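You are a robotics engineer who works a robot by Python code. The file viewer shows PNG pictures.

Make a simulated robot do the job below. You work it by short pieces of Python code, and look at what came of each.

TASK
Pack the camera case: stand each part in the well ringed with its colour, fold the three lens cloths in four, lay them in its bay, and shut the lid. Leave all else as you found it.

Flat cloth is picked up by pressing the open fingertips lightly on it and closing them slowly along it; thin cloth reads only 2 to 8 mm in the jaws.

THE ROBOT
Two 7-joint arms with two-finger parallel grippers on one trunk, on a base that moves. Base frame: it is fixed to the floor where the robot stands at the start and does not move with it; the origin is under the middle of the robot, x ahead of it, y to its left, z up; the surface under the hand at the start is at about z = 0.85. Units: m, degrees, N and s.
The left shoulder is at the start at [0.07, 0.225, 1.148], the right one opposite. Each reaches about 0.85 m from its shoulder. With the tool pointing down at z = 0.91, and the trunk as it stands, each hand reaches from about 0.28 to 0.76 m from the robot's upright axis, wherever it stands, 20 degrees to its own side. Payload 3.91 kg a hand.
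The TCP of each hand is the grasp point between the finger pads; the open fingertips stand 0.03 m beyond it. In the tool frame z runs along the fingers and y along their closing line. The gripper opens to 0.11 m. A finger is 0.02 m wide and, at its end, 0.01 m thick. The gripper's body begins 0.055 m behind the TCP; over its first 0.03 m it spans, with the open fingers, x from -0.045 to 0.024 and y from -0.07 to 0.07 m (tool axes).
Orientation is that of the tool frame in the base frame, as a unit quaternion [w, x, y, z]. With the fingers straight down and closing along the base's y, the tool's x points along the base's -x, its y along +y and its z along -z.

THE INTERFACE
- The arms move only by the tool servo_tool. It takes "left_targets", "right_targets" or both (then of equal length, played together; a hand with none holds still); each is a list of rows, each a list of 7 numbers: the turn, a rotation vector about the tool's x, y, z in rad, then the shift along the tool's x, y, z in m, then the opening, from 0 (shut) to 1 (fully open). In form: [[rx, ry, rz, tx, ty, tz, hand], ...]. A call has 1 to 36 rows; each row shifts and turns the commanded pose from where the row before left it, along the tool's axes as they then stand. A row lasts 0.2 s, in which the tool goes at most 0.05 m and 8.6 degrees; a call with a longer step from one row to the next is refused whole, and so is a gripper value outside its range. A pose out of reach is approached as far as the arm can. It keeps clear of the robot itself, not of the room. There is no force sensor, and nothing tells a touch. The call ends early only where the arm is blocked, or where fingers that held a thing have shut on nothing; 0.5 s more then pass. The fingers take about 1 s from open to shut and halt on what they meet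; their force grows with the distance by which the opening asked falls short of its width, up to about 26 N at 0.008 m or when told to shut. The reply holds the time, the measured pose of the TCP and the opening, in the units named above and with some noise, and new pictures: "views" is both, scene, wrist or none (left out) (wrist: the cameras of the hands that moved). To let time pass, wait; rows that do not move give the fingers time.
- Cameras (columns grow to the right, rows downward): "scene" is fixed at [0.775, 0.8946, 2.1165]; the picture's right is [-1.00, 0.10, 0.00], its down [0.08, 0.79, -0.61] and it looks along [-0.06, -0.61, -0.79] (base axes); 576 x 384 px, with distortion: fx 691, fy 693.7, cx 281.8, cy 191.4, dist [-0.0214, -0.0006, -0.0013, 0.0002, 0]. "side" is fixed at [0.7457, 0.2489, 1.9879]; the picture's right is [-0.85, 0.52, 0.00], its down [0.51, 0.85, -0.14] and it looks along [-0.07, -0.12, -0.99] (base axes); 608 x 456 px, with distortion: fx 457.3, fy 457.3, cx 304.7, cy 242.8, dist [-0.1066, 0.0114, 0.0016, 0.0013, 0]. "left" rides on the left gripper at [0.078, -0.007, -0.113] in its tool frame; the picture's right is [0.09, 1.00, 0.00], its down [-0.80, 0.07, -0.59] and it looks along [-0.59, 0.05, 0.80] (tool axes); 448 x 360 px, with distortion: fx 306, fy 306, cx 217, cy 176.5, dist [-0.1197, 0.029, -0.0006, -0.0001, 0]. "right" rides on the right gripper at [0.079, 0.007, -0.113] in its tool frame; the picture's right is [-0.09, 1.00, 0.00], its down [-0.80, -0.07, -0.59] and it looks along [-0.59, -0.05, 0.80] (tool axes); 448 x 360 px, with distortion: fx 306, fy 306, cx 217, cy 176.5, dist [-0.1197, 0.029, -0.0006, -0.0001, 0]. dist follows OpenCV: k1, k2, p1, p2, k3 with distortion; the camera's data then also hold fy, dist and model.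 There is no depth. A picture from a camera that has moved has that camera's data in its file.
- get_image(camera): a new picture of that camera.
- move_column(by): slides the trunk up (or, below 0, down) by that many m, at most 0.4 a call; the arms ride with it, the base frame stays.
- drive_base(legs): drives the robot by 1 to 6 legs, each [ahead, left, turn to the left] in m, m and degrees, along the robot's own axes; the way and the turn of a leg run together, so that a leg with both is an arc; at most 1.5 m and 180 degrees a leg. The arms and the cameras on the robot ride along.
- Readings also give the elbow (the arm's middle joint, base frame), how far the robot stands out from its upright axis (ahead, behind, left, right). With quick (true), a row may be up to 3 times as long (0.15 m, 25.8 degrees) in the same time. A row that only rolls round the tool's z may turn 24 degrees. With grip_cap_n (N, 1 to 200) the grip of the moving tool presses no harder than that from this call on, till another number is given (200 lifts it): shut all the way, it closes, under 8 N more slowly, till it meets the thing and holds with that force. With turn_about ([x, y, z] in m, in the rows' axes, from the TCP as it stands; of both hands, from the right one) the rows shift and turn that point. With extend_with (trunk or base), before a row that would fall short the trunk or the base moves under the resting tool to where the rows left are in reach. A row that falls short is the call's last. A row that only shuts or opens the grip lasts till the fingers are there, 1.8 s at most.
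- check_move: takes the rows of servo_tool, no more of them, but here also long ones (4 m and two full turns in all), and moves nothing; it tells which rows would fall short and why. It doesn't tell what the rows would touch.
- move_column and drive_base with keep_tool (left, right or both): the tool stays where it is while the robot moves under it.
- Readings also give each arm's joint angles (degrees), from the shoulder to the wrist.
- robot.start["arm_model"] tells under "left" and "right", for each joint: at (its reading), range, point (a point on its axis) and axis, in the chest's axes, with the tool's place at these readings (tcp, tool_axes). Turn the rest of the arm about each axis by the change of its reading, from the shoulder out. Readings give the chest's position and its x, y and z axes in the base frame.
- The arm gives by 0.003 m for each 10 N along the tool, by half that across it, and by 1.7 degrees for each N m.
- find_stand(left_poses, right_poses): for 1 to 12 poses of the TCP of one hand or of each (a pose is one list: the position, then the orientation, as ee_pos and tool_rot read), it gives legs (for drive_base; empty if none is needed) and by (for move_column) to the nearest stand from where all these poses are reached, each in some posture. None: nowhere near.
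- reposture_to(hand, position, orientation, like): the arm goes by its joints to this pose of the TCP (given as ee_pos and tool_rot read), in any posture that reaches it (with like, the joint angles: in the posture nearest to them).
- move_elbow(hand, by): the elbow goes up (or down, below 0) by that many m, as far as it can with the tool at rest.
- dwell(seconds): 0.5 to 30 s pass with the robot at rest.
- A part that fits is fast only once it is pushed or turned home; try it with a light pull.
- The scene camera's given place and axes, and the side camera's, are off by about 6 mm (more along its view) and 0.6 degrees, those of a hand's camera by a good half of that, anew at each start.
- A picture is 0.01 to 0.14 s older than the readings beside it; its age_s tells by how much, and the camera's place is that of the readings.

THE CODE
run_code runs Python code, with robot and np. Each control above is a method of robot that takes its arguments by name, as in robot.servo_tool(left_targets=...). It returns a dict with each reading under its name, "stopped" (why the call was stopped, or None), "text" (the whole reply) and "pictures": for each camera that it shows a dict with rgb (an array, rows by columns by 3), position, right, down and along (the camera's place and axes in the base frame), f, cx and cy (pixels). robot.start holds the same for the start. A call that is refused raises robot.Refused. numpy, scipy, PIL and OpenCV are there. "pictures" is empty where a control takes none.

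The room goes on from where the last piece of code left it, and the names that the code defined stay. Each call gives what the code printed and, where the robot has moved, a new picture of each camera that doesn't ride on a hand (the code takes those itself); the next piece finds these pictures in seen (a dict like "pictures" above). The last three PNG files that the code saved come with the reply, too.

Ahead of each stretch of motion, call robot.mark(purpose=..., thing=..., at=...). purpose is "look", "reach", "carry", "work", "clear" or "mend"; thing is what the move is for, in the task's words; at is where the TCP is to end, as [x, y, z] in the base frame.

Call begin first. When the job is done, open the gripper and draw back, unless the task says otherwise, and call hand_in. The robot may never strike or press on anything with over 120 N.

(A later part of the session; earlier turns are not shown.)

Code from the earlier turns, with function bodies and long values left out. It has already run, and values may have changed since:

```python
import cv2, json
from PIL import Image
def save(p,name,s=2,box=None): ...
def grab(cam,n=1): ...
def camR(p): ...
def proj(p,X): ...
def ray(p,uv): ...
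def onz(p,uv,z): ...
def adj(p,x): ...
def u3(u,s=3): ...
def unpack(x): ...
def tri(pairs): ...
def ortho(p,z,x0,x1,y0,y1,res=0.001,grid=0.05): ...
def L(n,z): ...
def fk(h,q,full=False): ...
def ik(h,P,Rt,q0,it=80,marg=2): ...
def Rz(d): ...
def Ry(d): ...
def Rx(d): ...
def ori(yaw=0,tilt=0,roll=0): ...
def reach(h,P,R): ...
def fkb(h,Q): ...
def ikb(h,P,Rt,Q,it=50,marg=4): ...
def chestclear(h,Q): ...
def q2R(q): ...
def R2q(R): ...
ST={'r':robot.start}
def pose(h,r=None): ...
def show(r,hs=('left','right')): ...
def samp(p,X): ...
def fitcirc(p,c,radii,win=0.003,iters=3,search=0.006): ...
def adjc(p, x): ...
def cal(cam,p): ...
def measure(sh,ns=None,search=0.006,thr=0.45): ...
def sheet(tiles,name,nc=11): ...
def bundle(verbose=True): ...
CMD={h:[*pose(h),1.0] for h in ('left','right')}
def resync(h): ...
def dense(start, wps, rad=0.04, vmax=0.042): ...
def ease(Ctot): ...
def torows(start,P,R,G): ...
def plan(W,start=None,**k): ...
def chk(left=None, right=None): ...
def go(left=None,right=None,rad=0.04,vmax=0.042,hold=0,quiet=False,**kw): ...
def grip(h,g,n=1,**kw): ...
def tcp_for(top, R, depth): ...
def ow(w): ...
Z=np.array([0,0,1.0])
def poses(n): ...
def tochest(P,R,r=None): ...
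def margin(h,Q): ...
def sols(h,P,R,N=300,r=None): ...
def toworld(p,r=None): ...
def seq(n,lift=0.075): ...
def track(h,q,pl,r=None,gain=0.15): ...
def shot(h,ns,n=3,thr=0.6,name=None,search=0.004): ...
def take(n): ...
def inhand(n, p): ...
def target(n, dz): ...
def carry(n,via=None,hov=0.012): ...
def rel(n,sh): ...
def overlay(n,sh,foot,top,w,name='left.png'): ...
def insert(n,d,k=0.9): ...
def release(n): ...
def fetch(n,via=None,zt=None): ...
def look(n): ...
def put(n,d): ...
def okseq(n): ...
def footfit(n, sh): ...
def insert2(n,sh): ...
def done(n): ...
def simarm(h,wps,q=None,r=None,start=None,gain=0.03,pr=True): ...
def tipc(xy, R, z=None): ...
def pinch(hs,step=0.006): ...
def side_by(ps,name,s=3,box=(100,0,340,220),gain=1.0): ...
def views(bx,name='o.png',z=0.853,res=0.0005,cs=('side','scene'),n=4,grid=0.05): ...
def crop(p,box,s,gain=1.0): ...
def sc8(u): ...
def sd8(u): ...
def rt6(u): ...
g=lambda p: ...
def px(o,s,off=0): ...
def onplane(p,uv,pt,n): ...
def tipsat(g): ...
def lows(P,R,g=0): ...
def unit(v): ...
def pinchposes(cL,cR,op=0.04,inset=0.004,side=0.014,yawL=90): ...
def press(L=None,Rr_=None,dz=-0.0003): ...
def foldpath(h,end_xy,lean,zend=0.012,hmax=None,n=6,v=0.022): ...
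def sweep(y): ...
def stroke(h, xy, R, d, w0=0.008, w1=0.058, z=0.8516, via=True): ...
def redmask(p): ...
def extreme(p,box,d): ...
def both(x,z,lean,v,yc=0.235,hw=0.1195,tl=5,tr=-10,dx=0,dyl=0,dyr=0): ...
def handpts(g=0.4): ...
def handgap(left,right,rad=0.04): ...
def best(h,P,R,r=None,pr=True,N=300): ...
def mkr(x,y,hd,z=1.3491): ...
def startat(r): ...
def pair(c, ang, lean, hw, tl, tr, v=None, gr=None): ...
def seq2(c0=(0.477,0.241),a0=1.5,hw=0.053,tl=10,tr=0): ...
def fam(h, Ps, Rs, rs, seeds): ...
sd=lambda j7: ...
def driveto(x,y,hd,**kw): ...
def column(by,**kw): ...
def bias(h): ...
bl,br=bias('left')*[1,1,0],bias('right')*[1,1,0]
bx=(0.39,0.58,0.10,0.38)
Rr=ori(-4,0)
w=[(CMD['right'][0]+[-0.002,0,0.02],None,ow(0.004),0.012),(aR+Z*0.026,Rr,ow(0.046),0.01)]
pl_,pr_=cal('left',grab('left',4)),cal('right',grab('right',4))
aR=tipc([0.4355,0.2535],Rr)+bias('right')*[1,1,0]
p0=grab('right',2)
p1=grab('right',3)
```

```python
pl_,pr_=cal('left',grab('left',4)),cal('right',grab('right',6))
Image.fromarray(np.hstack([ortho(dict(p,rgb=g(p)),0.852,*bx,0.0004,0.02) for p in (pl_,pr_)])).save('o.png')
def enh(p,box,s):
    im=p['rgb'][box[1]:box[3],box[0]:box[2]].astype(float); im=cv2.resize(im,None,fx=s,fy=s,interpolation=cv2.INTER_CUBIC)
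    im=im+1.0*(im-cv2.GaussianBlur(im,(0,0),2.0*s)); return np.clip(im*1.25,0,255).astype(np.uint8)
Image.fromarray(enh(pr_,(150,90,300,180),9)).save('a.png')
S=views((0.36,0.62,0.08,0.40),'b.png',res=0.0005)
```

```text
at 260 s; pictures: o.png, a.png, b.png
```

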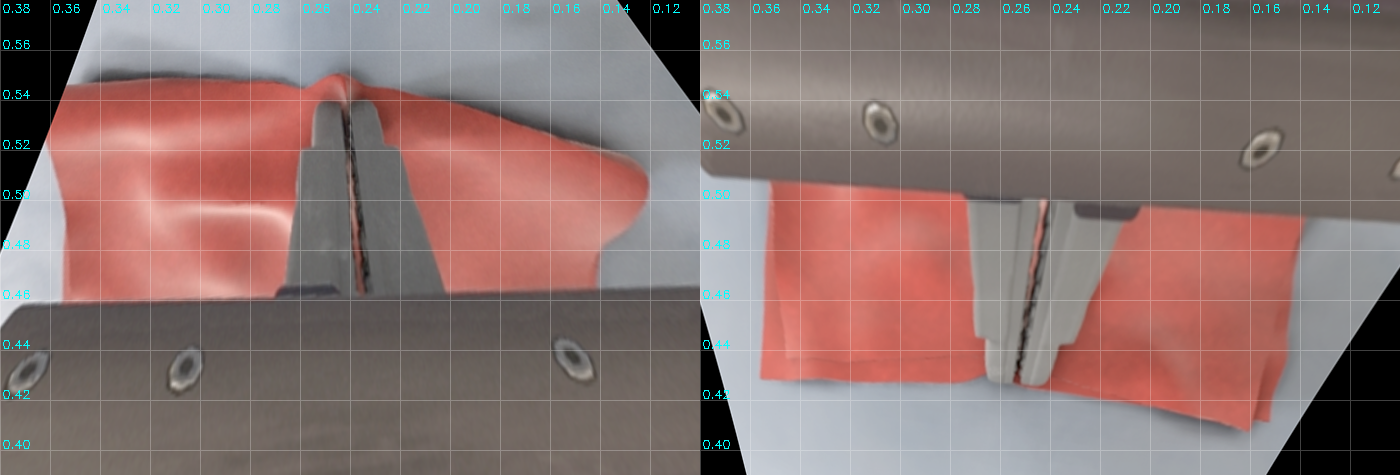

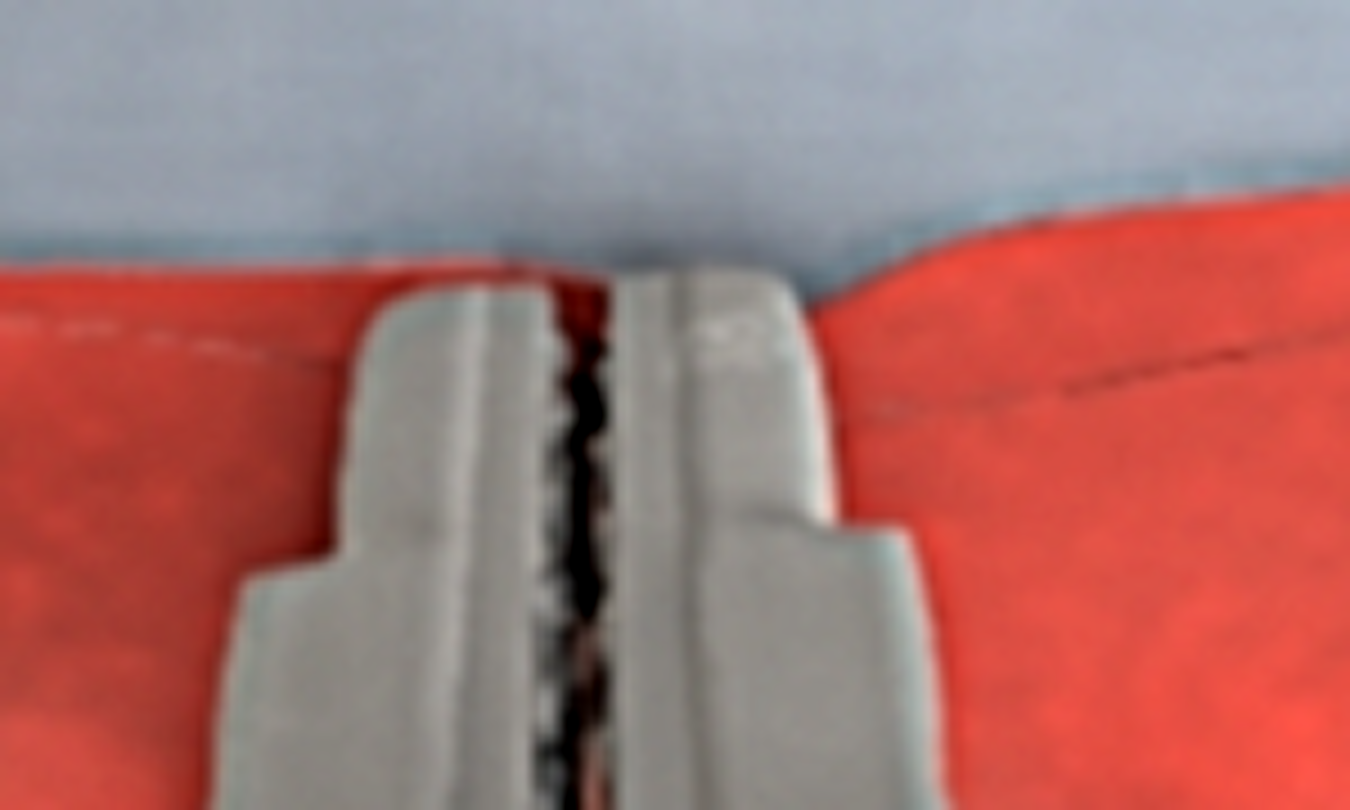

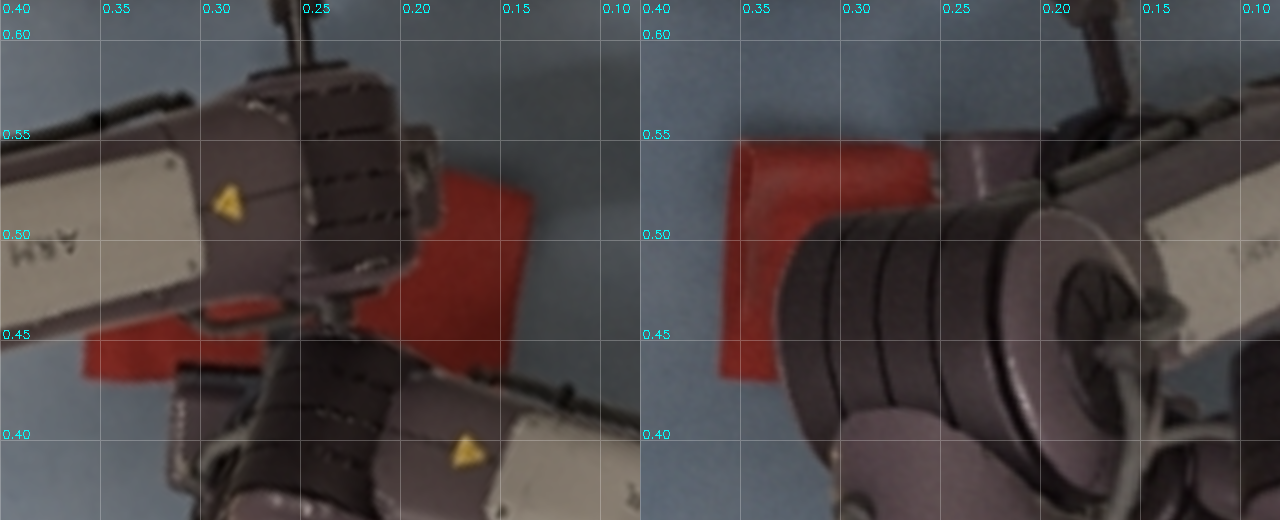

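```python
robot.mark(purpose='work',thing='red lens cloth',at=[0.4355,0.2535,0.912])
go(left=[(CMD['left'][0]+Z*0.03,None,None,0.008)],right=[(CMD['right'][0]+Z*0.03,None,None,0.008)])
pl_,pr_=cal('left',grab('left',3)),cal('right',grab('right',3))
Image.fromarray(np.vstack([crop(dict(rgb=g(p)),(0,40,448,220),3) for p in (pl_,pr_)])).save('a.png')
```

```text
left n=5 t=261.9 at [0.536  0.2422 0.9124] err mm [-0.5 -0.8  0.5] deg [-0.1  0.1  0.2] w 0.0018 q [71.3, 1.7, -118.7, 76.3, -58.2, -1.8, -4.4]
 right n=5 t=261.9 at [0.4356 0.253  0.9115] err mm [-0.7 -1.7  0.8] deg [-0.  -0.1  0.3] w 0.0021 q [55.2, 19.3, -108.3, 102.1, -66.3, -38.5, 166.1]
at 262 s; pictures: scene, side, a.png
```

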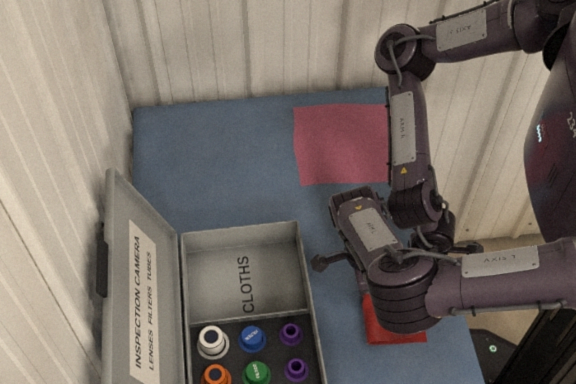

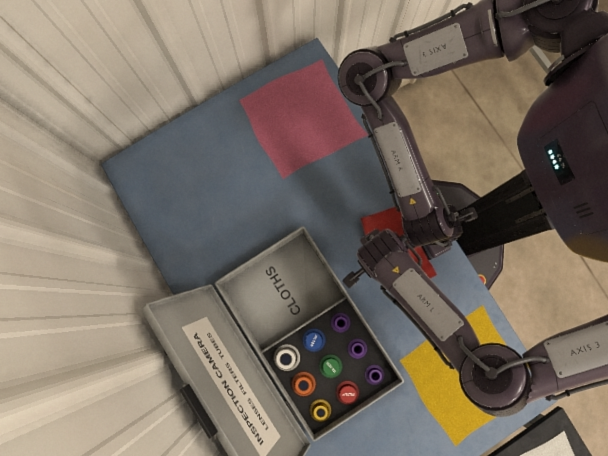

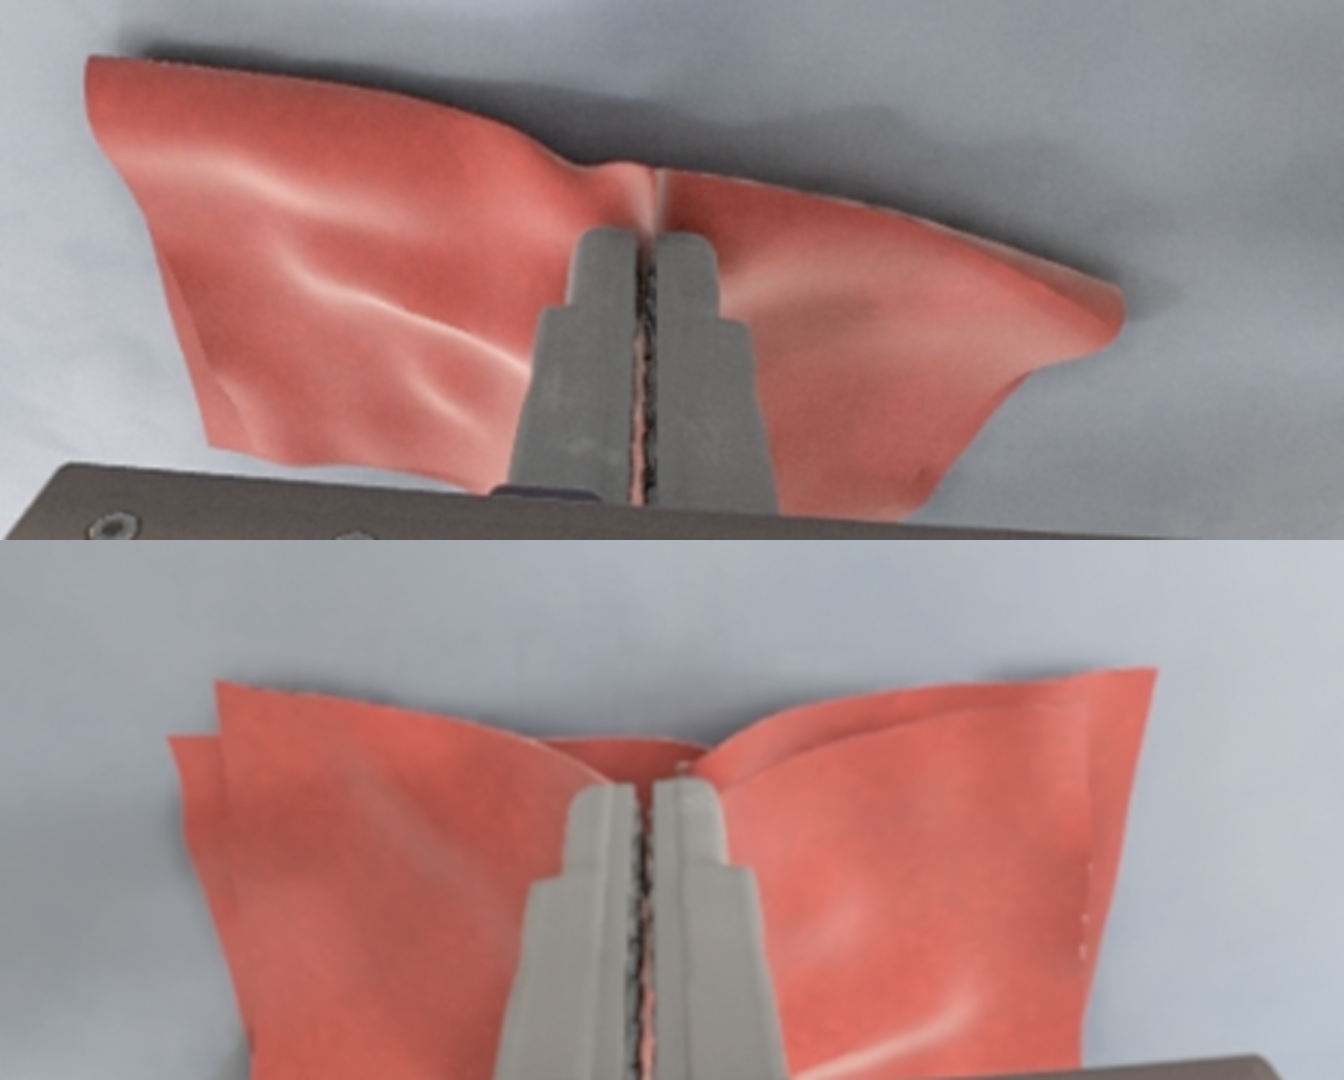

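```python
pr_=cal('right',grab('right',8))
Image.fromarray(enh(pr_,(160,85,280,150),11)).save('a.png')
bx=(0.39,0.58,0.10,0.38)
Image.fromarray(np.hstack([ortho(dict(p,rgb=g(p)),0.852,*bx,0.0004,0.02) for p in (pl_,pr_)])).save('o.png')
```

```text
at 262 s; pictures: a.png, o.png
```

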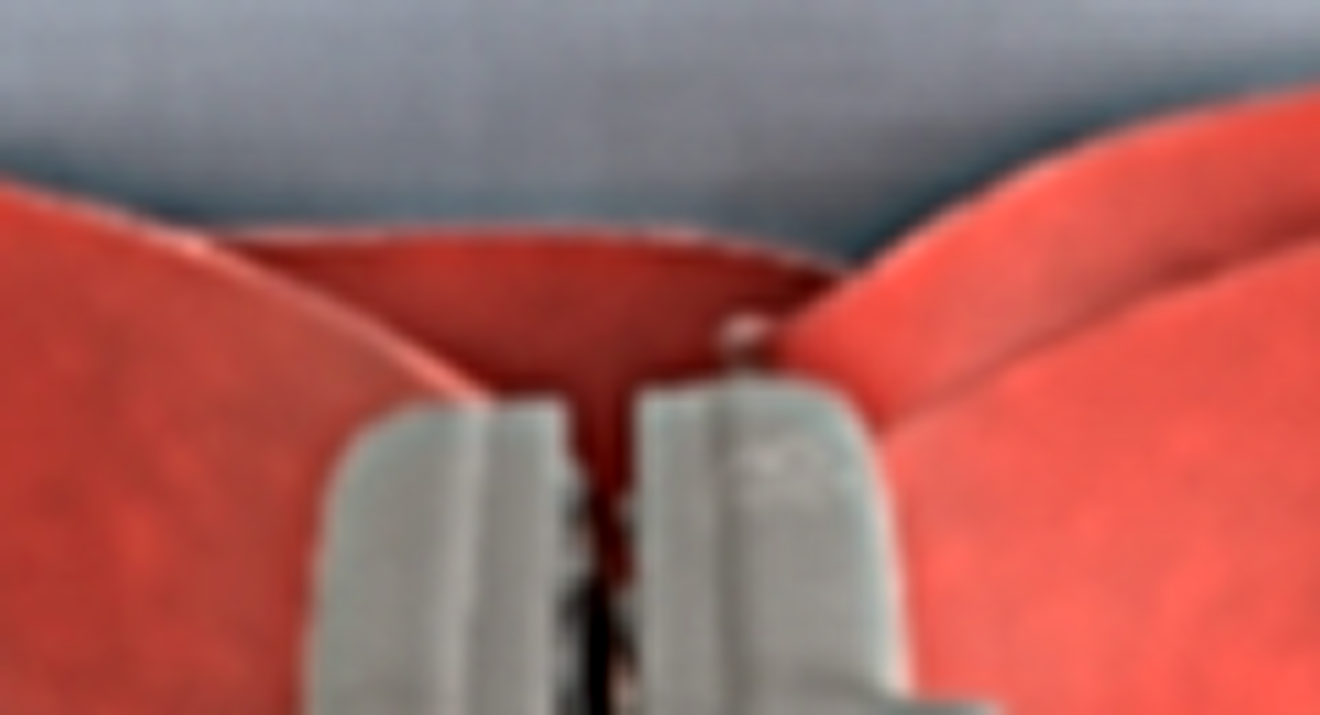

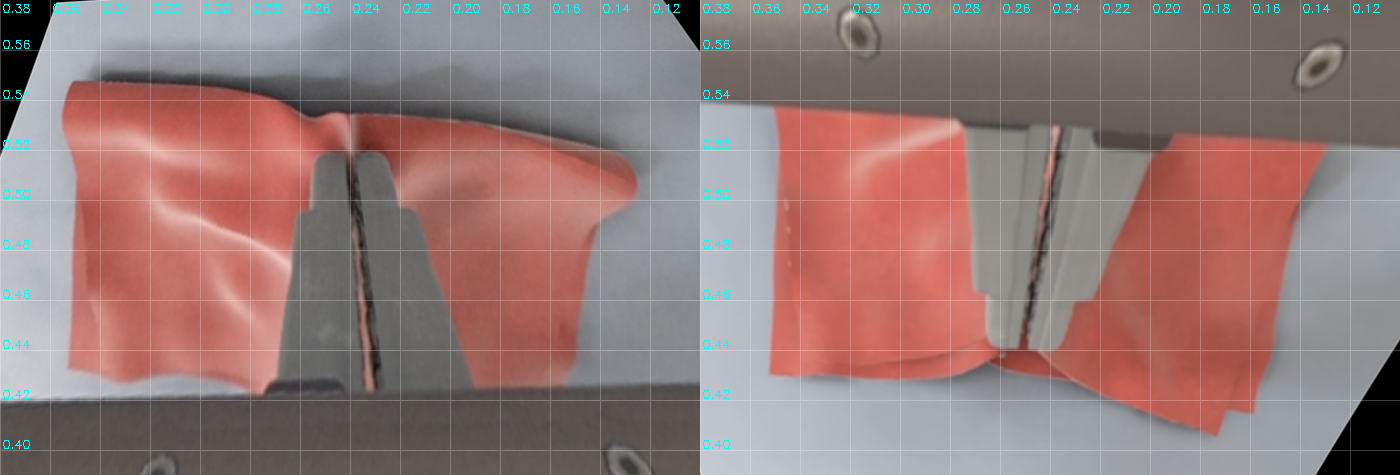

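```python
Rl=ori(181.5,18)
bl,br=bias('left')*[1,1,0],bias('right')*[1,1,0]
aL=tipc([0.535,0.2412],Rl,0.859)+bl; aR=tipc([0.4545,0.251],Rr,0.8518)+br
wl=[(aL+Z*0.014,Rl,None,0.008),(aL,None,None,0.008)]; wr=[(aR+Z*0.016,None,None,0.008),(aR,None,None,0.005)]
print(handgap(wl,wr),lows(aL,Rl)); r=chk(wl,wr); assert 'every' in r['text']
robot.mark(purpose='mend',thing='red lens cloth',at=[float(v) for v in aR])
go(left=wl,right=wr,rad=0.005)
p0=grab('right',2)
rows=[[0,0,0,0,0,0,float(v)] for v in np.linspace(0,ow(0.048),8)[1:]]+[[0,0,0,0,0,0,ow(0.048)]]
ST['r']=robot.servo_tool(right_targets=rows,views='none'); CMD['right'][2]=ow(0.048)
p1=grab('right',3)
Image.fromarray(np.vstack([crop(dict(rgb=g(p)),(0,60,448,220),3) for p in (p0,p1)])).save('a.png')
pr_=cal('right',p1); Image.fromarray(ortho(dict(pr_,rgb=g(pr_)),0.852,*bx,0.0004,0.02)).save('o.png')
```

```text
[0.014 0.014 0.014 0.013 0.013 0.013 0.013] (np.float64(0.859), np.float64(0.9355))
check: every row is in reach
 left n=7 t=263.7 at [0.5438 0.2411 0.8911] err mm [-1.  -1.1  0.5] deg [ 0.1 -0.1  0.1] w 0.0018 q [67.9, -1.8, -119.5, 63.2, -58.9, 9.6, -12.2]
 right n=7 t=263.7 at [0.4547 0.2512 0.8824] err mm [-0.5 -1.5  0.6] deg [-0.  -0.1  0.3] w 0.0021 q [53.8, 18.3, -109.0, 94.8, -60.8, -36.8, 158.7]
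at 271 s; pictures: scene, side, a.png, o.png
```

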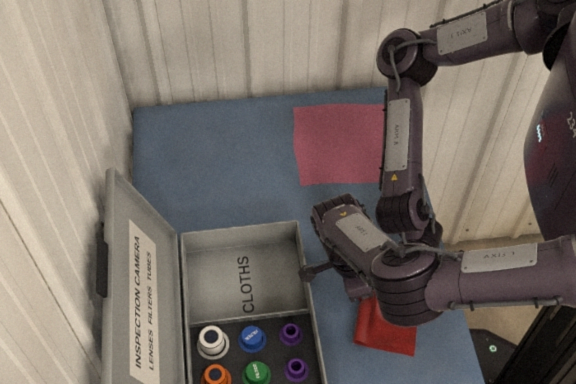

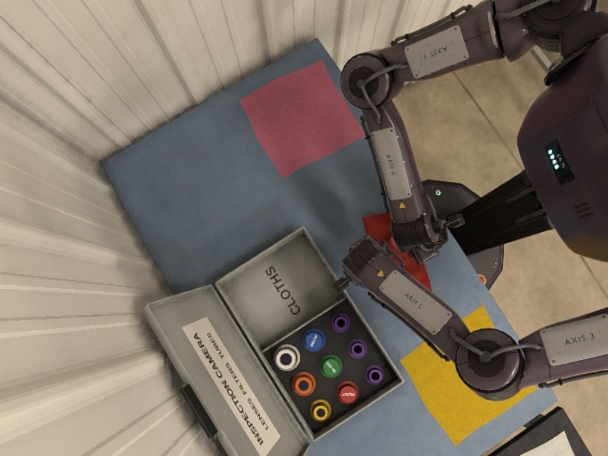

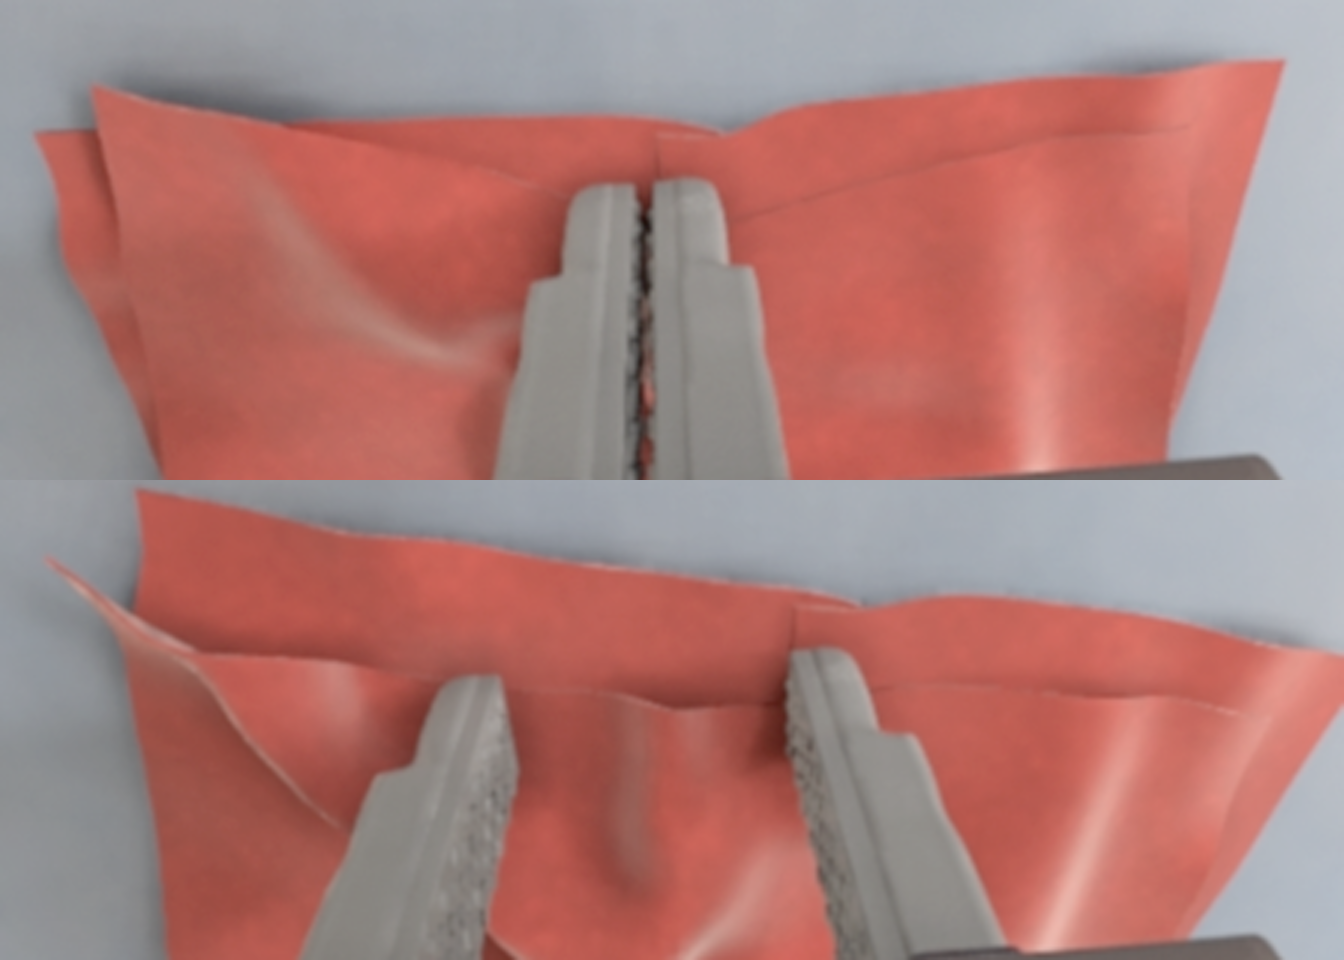

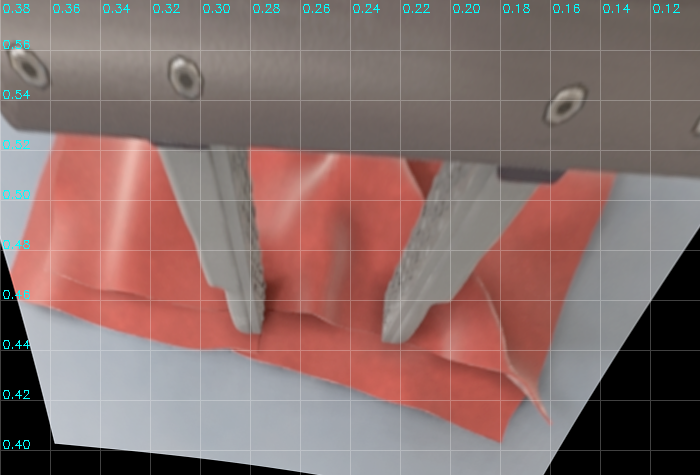

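```python
for yw in (-15,-12,-9):
    Rr=ori(yw,0); aR=tipc([0.4435,0.2765],Rr)+br
    w=[(CMD['right'][0]+[-0.001,0,0.014],None,None,0.01),(aR+Z*0.024,Rr,ow(0.034),0.012)]
    r=chk(right=w+[(aR,Rr,None)]); print(yw,handgap([(None,None,None)]*2,w))
    if 'every' in r['text']: break
assert 'every' in r['text']
go(right=w,rad=0.006,hold=1)
pl_,pr_=cal('left',grab('left',4)),cal('right',grab('right',4))
bx=(0.38,0.60,0.12,0.40)
Image.fromarray(np.hstack([ortho(dict(p,rgb=g(p)),0.852,*bx,0.0004,0.02) for p in (pl_,pr_)])).save('o.png')
Image.fromarray(np.vstack([crop(dict(rgb=g(p)),(0,40,448,230),3) for p in (pl_,pr_)])).save('a.png')
```

```text
check: every row is in reach
-15 [0.014 0.015 0.015 0.016 0.017]
 right n=6 t=272.4 at [0.4437 0.276  0.9043] err mm [-0.5 -2.2  0.1] deg [ 0.2 -0.   0.1] w 0.0338 q [48.0, 16.8, -100.1, 96.5, -70.1, -42.4, 172.7]
at 272 s; pictures: scene, side, o.png, a.png
```

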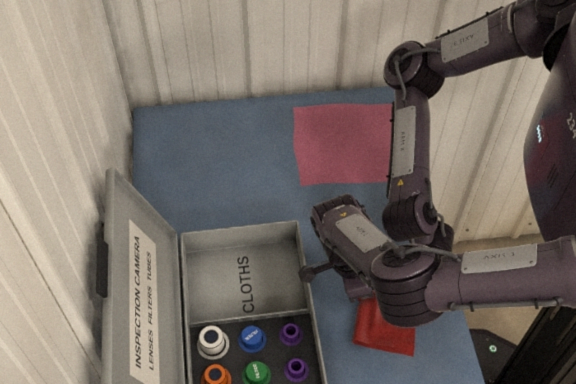

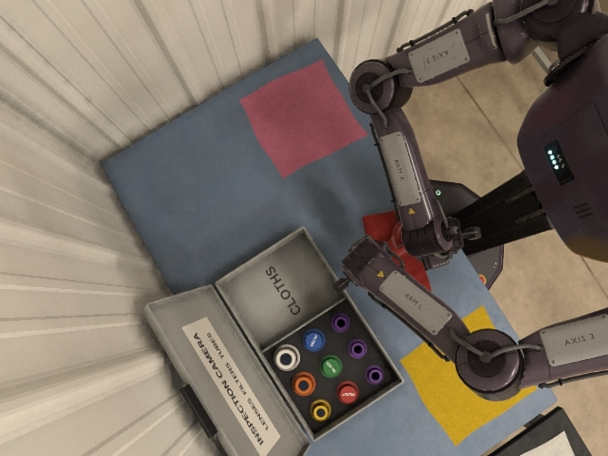

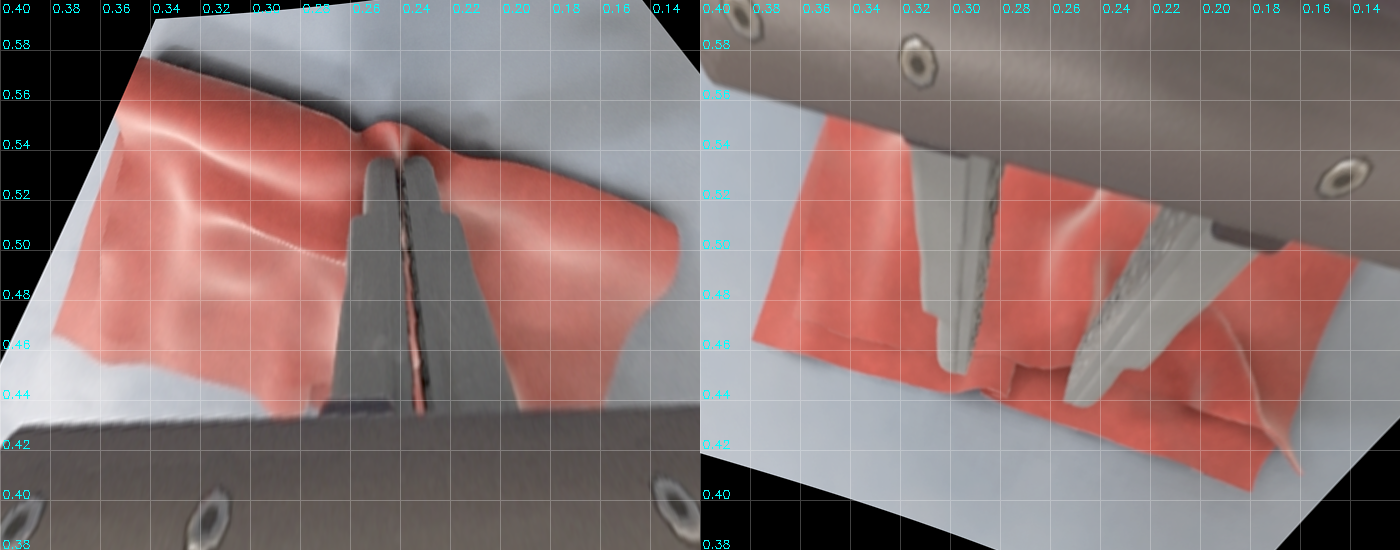

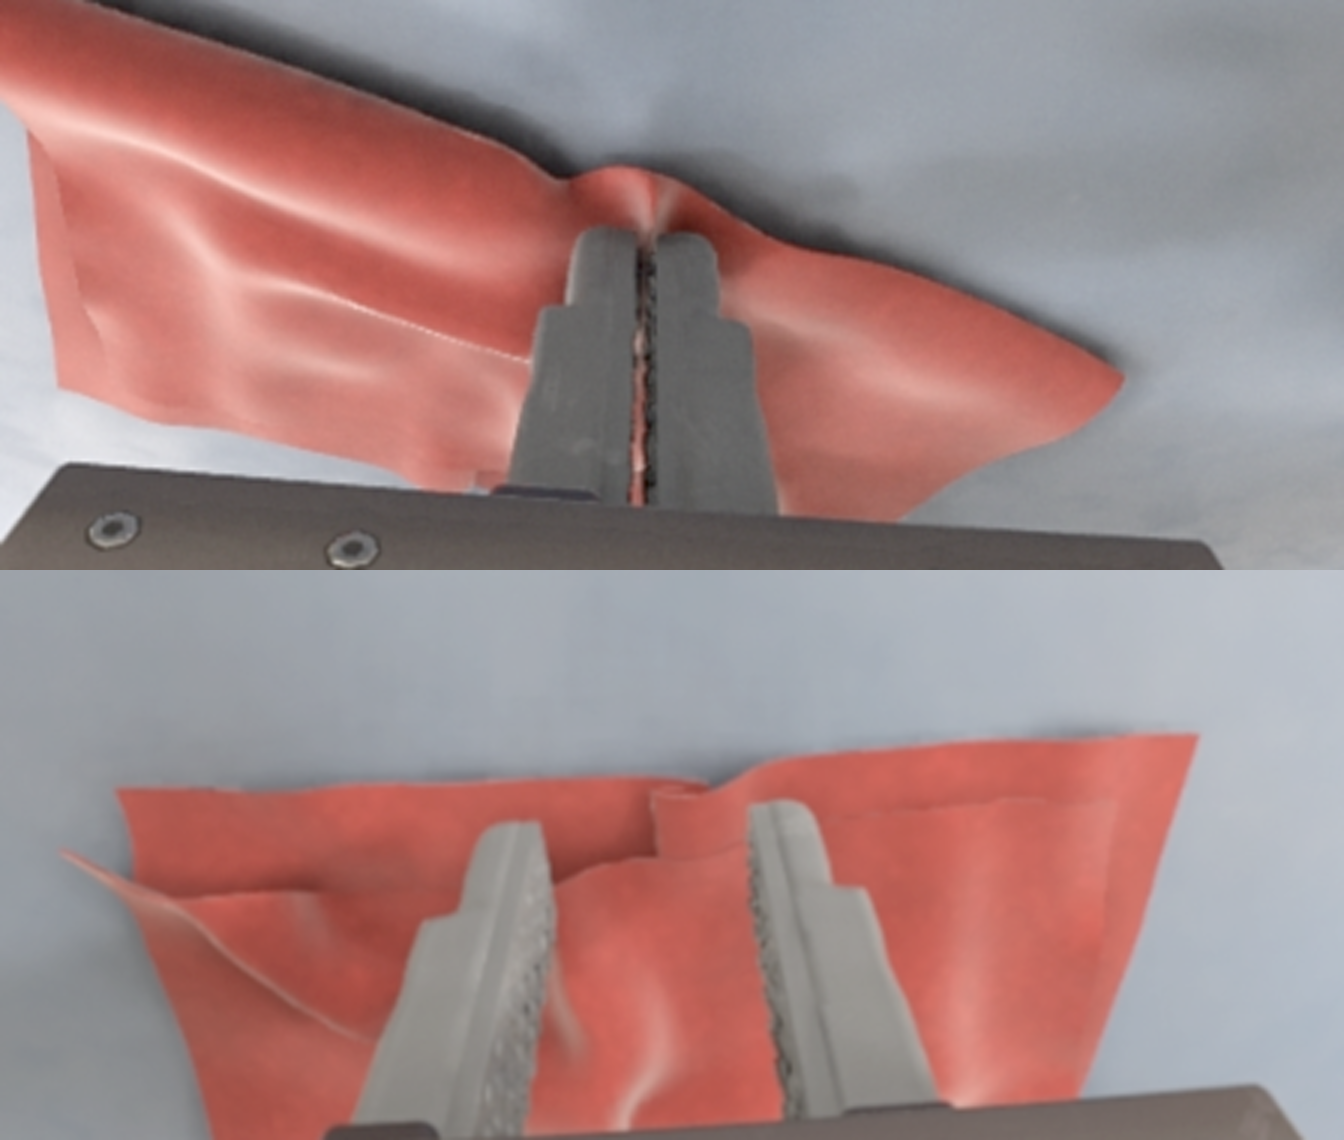

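```python
aR=tipc([0.4412,0.2782],Rr)+bias('right')*[1,1,0]
press(None,aR,dz=-0.0005)
p0=grab('right',2)
pinch('right',step=0.005)
p1=grab('right',3)
Image.fromarray(np.vstack([crop(dict(rgb=g(p)),(0,60,448,220),3) for p in (p0,p1)])).save('a.png')
pr_=cal('right',p1); Image.fromarray(ortho(dict(pr_,rgb=g(pr_)),0.852,*bx,0.0004,0.02)).save('o.png')
```

```text
right n=5 t=273.7 at [0.4413 0.2791 0.8816] err mm [-0.4 -1.3  1.9] deg [ 0.3 -0.   0.1] w 0.0338 q [41.6, 17.4, -95.8, 92.3, -67.2, -46.6, 164.6]
 pinch right w 0.0 err [ 0.1 -1.   2.3] t 276.7 None
at 277 s; pictures: scene, side, a.png, o.png
```

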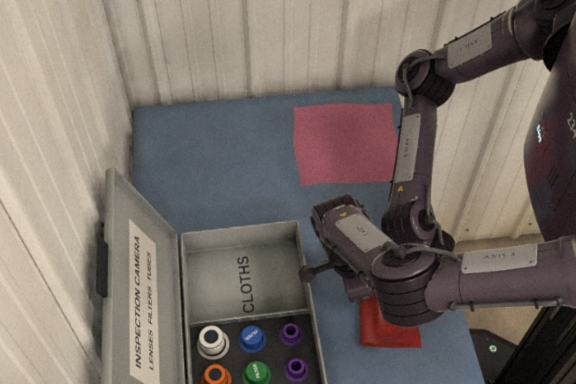

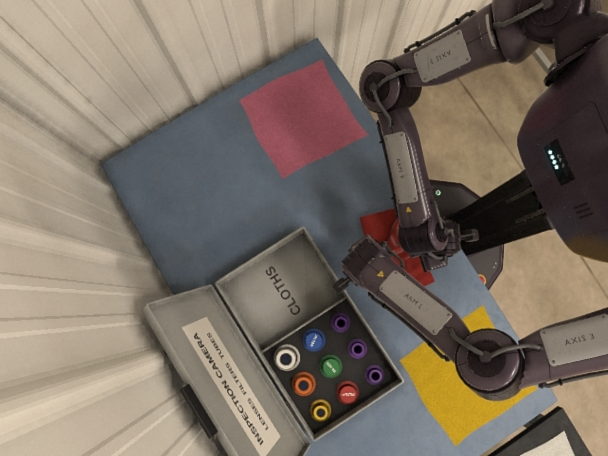

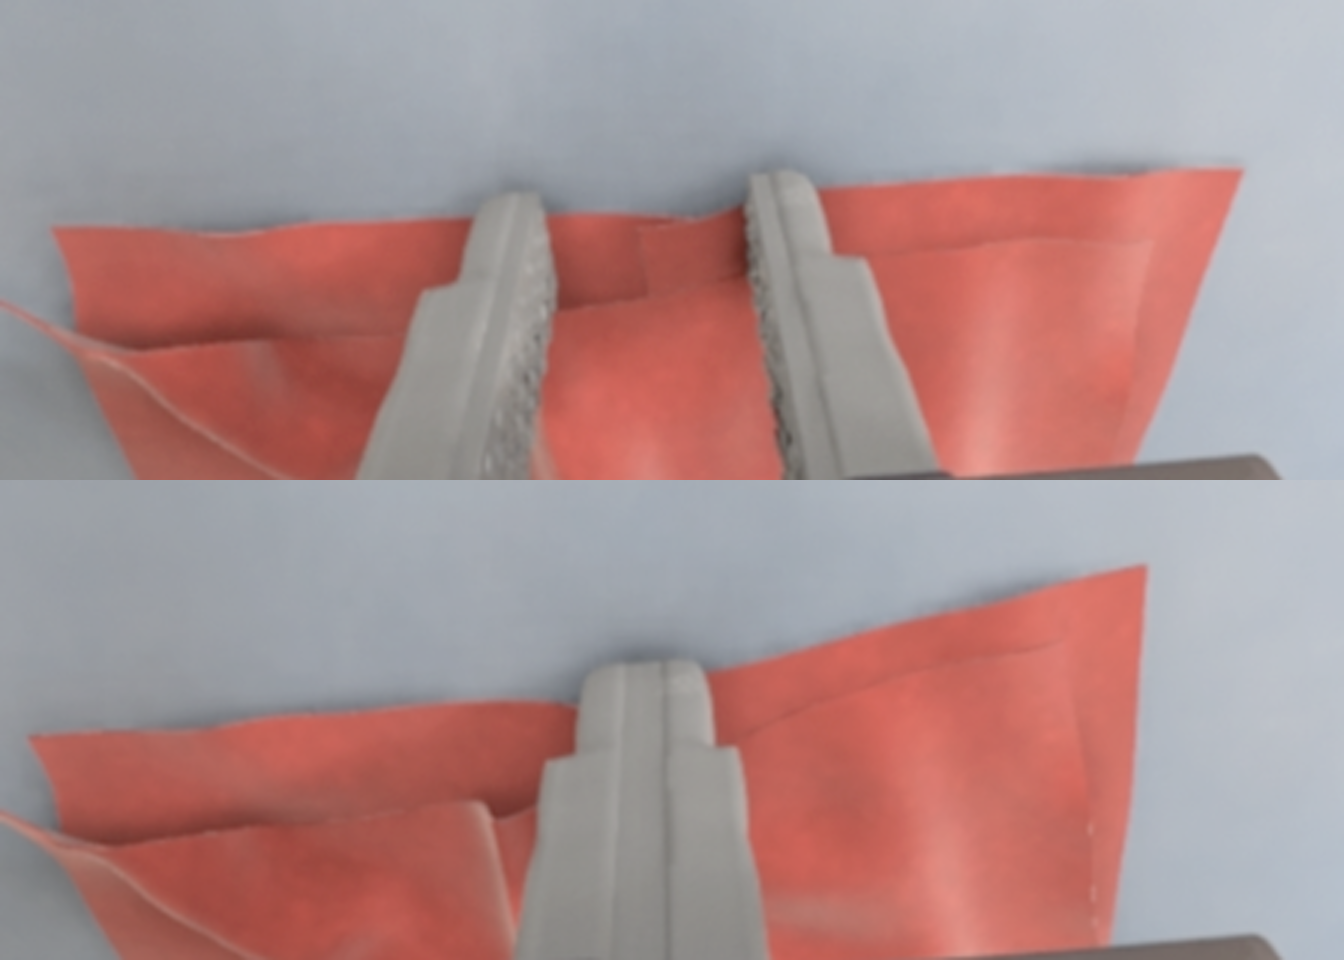

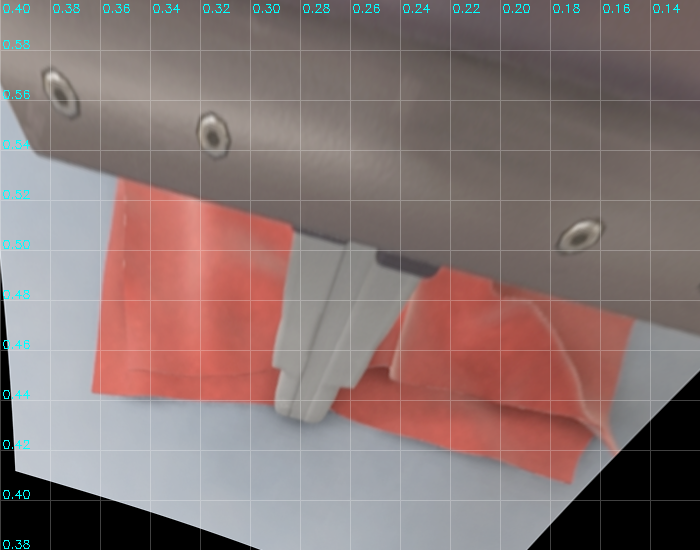

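```python
robot.mark(purpose='mend',thing='red lens cloth',at=[0.47,0.10,0.97])
Pl,Rl0,_=CMD['left']; Pr,Rr0,_=CMD['right']
wl=[(Pl+Z*0.002,None,ow(0.02),0.01),(Pl+Z*0.045,None,ow(0.03),0.02),([0.54,0.34,0.97],ori(-130,8),ow(0.05)),([0.51,0.41,0.98],ori(-98,5),None)]
wr=[(Pr+Z*0.012,None,None,0.01),(Pr+[-0.005,-0.005,0.05],ori(-8,0),None,0.02),([0.43,0.19,0.97],ori(40,0),ow(0.05)),([0.44,0.11,0.98],ori(75,0),None)]
print(handgap(wl,wr)); r=chk(wl,wr); assert 'every' in r['text']
go(left=wl,right=wr,rad=0.02)
pl_,pr_=cal('left',grab('left',4)),cal('right',grab('right',4))
Image.fromarray(np.hstack([cv2.resize(g(p)[:260],None,fx=1.7,fy=1.7,interpolation=cv2.INTER_CUBIC) for p in (pl_,pr_)])).save('a.png')
Image.fromarray(np.hstack([ortho(dict(p,rgb=g(p)),0.852,*bx,0.0004,0.02) for p in (pl_,pr_)])).save('o.png')
S=views((0.32,0.62,0.08,0.42),'b.png',res=0.0005)
```

```text
[0.02  0.021 0.026 0.028 0.025 0.026 0.033 0.045 0.06  0.077 0.097 0.121 0.147 0.173 0.2   0.214]
check: every row is in reach
 left n=16 t=280.4 at [0.5095 0.4094 0.9809] err mm [-0.5 -0.6  0.9] deg [-0.1  0.1 -0. ] w 0.0508 q [68.3, 45.9, -107.9, 118.5, -61.1, -27.0, 66.1]
 right n=16 t=280.4 at [0.4397 0.1079 0.9802] err mm [-0.3 -2.1  0.2] deg [ 0.1 -0.2  0.3] w 0.0504 q [70.0, 50.3, -112.9, 123.5, -62.7, -31.5, 75.0]
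at 280 s; pictures: scene, side, a.png, o.png, b.png
```

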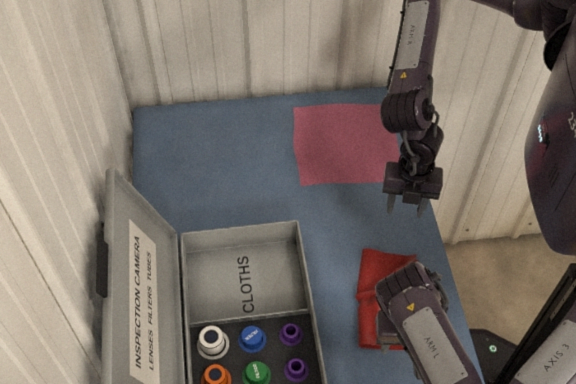

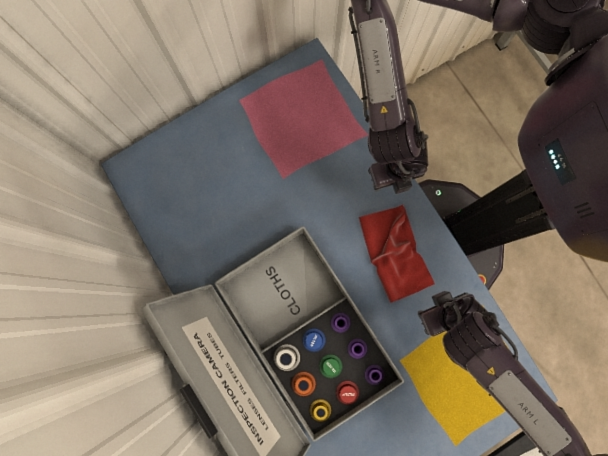

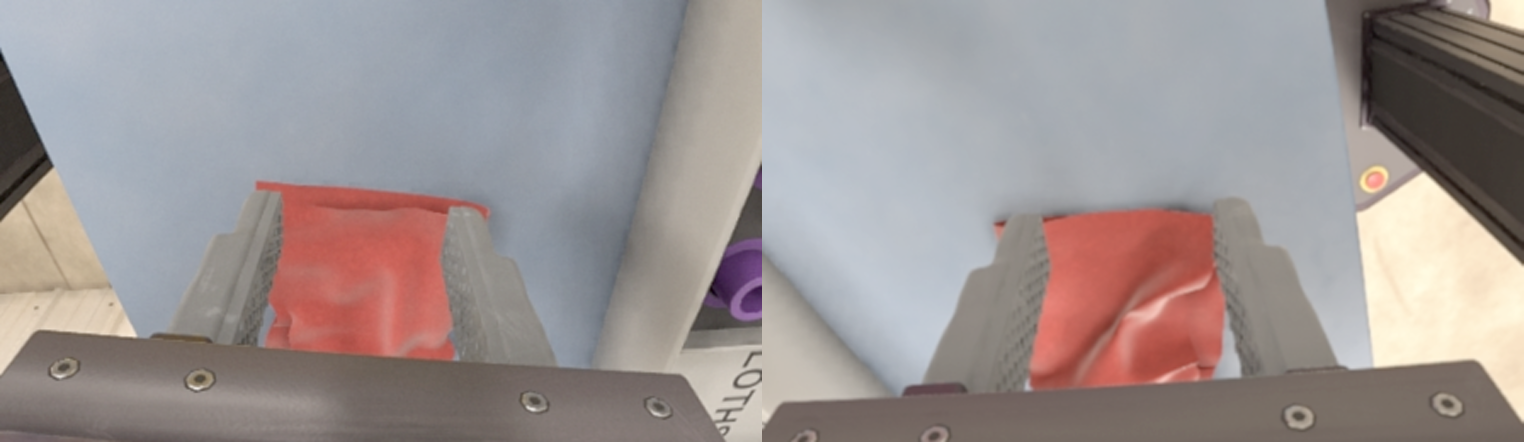

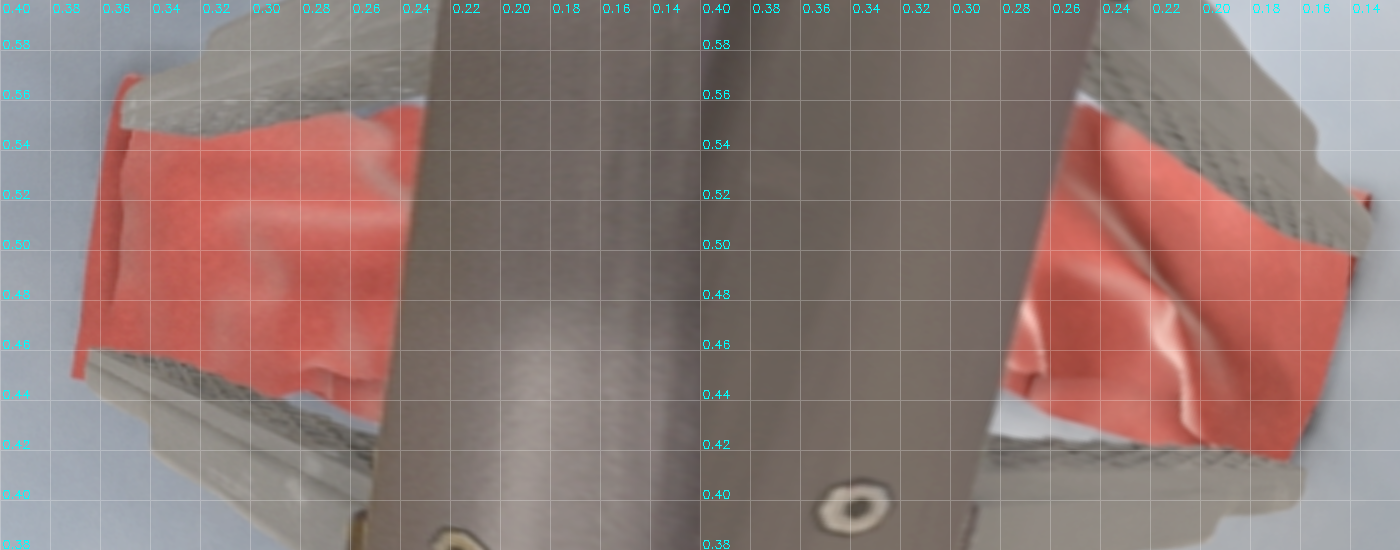

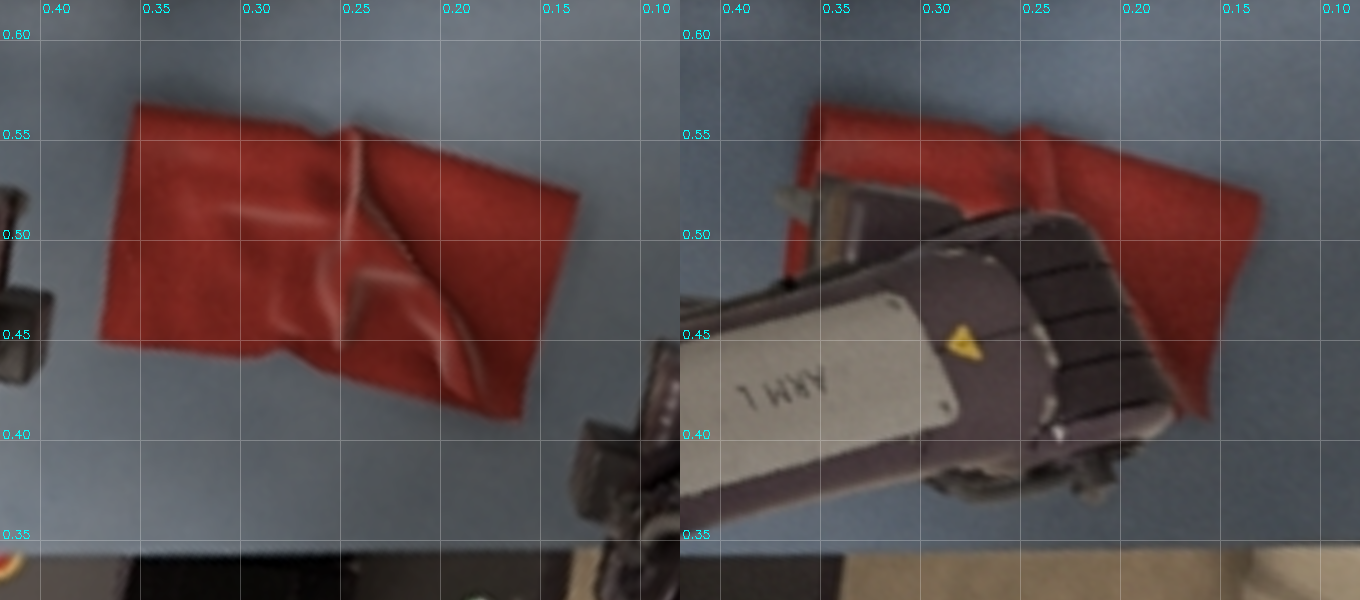

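```python
print(ST['r']['right_elbow'],ST['r']['left_elbow'])
def vert(xy,yaw,z=0.852,gr=None,v=None):
    R=ori(yaw,0); return (tipc(xy,R,z),R,gr)+(() if v is None else (v,))
sdL=lambda j7:np.array([[55,15,-95,95,-70,-35,j7],[70,15,-110,90,-55,-20,j7],[80,20,-120,80,-45,-15,j7],[65,25,-100,70,-60,-10,j7],[90,20,-130,90,-35,-20,j7],[60,40,-110,115,-30,-60,j7],[30,40,-90,115,-20,-60,j7],[10,20,-60,110,0,-40,j7]],float)
stands=[(x,y,hd,z) for x in (-0.2,-0.15,-0.1,-0.05,0.0) for y in (0.24,0.30) for hd in (0,-8) for z in (1.15,1.22,1.29,1.36,1.43)]
rs=[mkr(*s) for s in stands]
def ev(h,w,j7): return fam(h,[w[0]]*len(rs),[w[1]]*len(rs),rs,sdL(j7))
base=[ev('left',vert([0.506,0.35],-99),60),ev('right',vert([0.47,0.145],71),70),ev('left',vert([0.545,0.24],180),0),ev('right',vert([0.35,0.24],0),150)]
for th in (60,70):
    a,b=pair([0.342,0.24,0.853],90,th,0.048,10,10)
    res=np.array(base+[ev('left',a,60),ev('right',b,60)]).T; print('lean',th)
    for i in np.argsort(-res.min(1))[:8]: print(stands[i],res[i].round())
```

```text
[0.386, -0.157, 1.356] [0.518, 0.705, 1.346]
lean 60
(-0.05, 0.24, -8, 1.43) [31. 18. 12. 19. 13. 27.]
(0.0, 0.24, 0, 1.43) [30. 28. 11. 18. 13. 12.]
(-0.05, 0.24, 0, 1.36) [24. 25. 11. 13. 13. 12.]
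(-0.05, 0.3, -8, 1.29) [22. 23. 14. 10.  9. 24.]
(-0.1, 0.24, 0, 1.29) [22. 23.  7. 10. 17. 16.]
(0.0, 0.24, -8, 1.43) [31. 26. 25. 20.  6. 19.]
(-0.1, 0.3, -8, 1.29) [22. 21. 12. 15.  5. 35.]
(-0.1, 0.24, -8, 1.15) [18. 12. 11.  5.  8. 16.]
lean 70
(0.0, 0.24, 0, 1.43) [30. 28. 11. 18.  5.  5.]
(-0.1, 0.24, -8, 1.15) [18. 12. 11.  5. 11. 10.]
(-0.05, 0.24, -8, 1.43) [31. 18. 12. 19.  5. 17.]
(-0.1, 0.24, 0, 1.29) [22. 23.  7. 10.  5.  4.]
(-0.05, 0.24, 0, 1.36) [24. 25. 11. 13.  5.  4.]
(-0.05, 0.3, -8, 1.22) [22. 20. 17.  4.  8.  9.]
(-0.05, 0.3, -8, 1.29) [22. 23. 14. 10.  3. 14.]
(0.0, 0.3, -8, 1.29) [21. 24. 22.  4.  3.  8.]
at 280 s; pictures: none, as the robot has not moved
```

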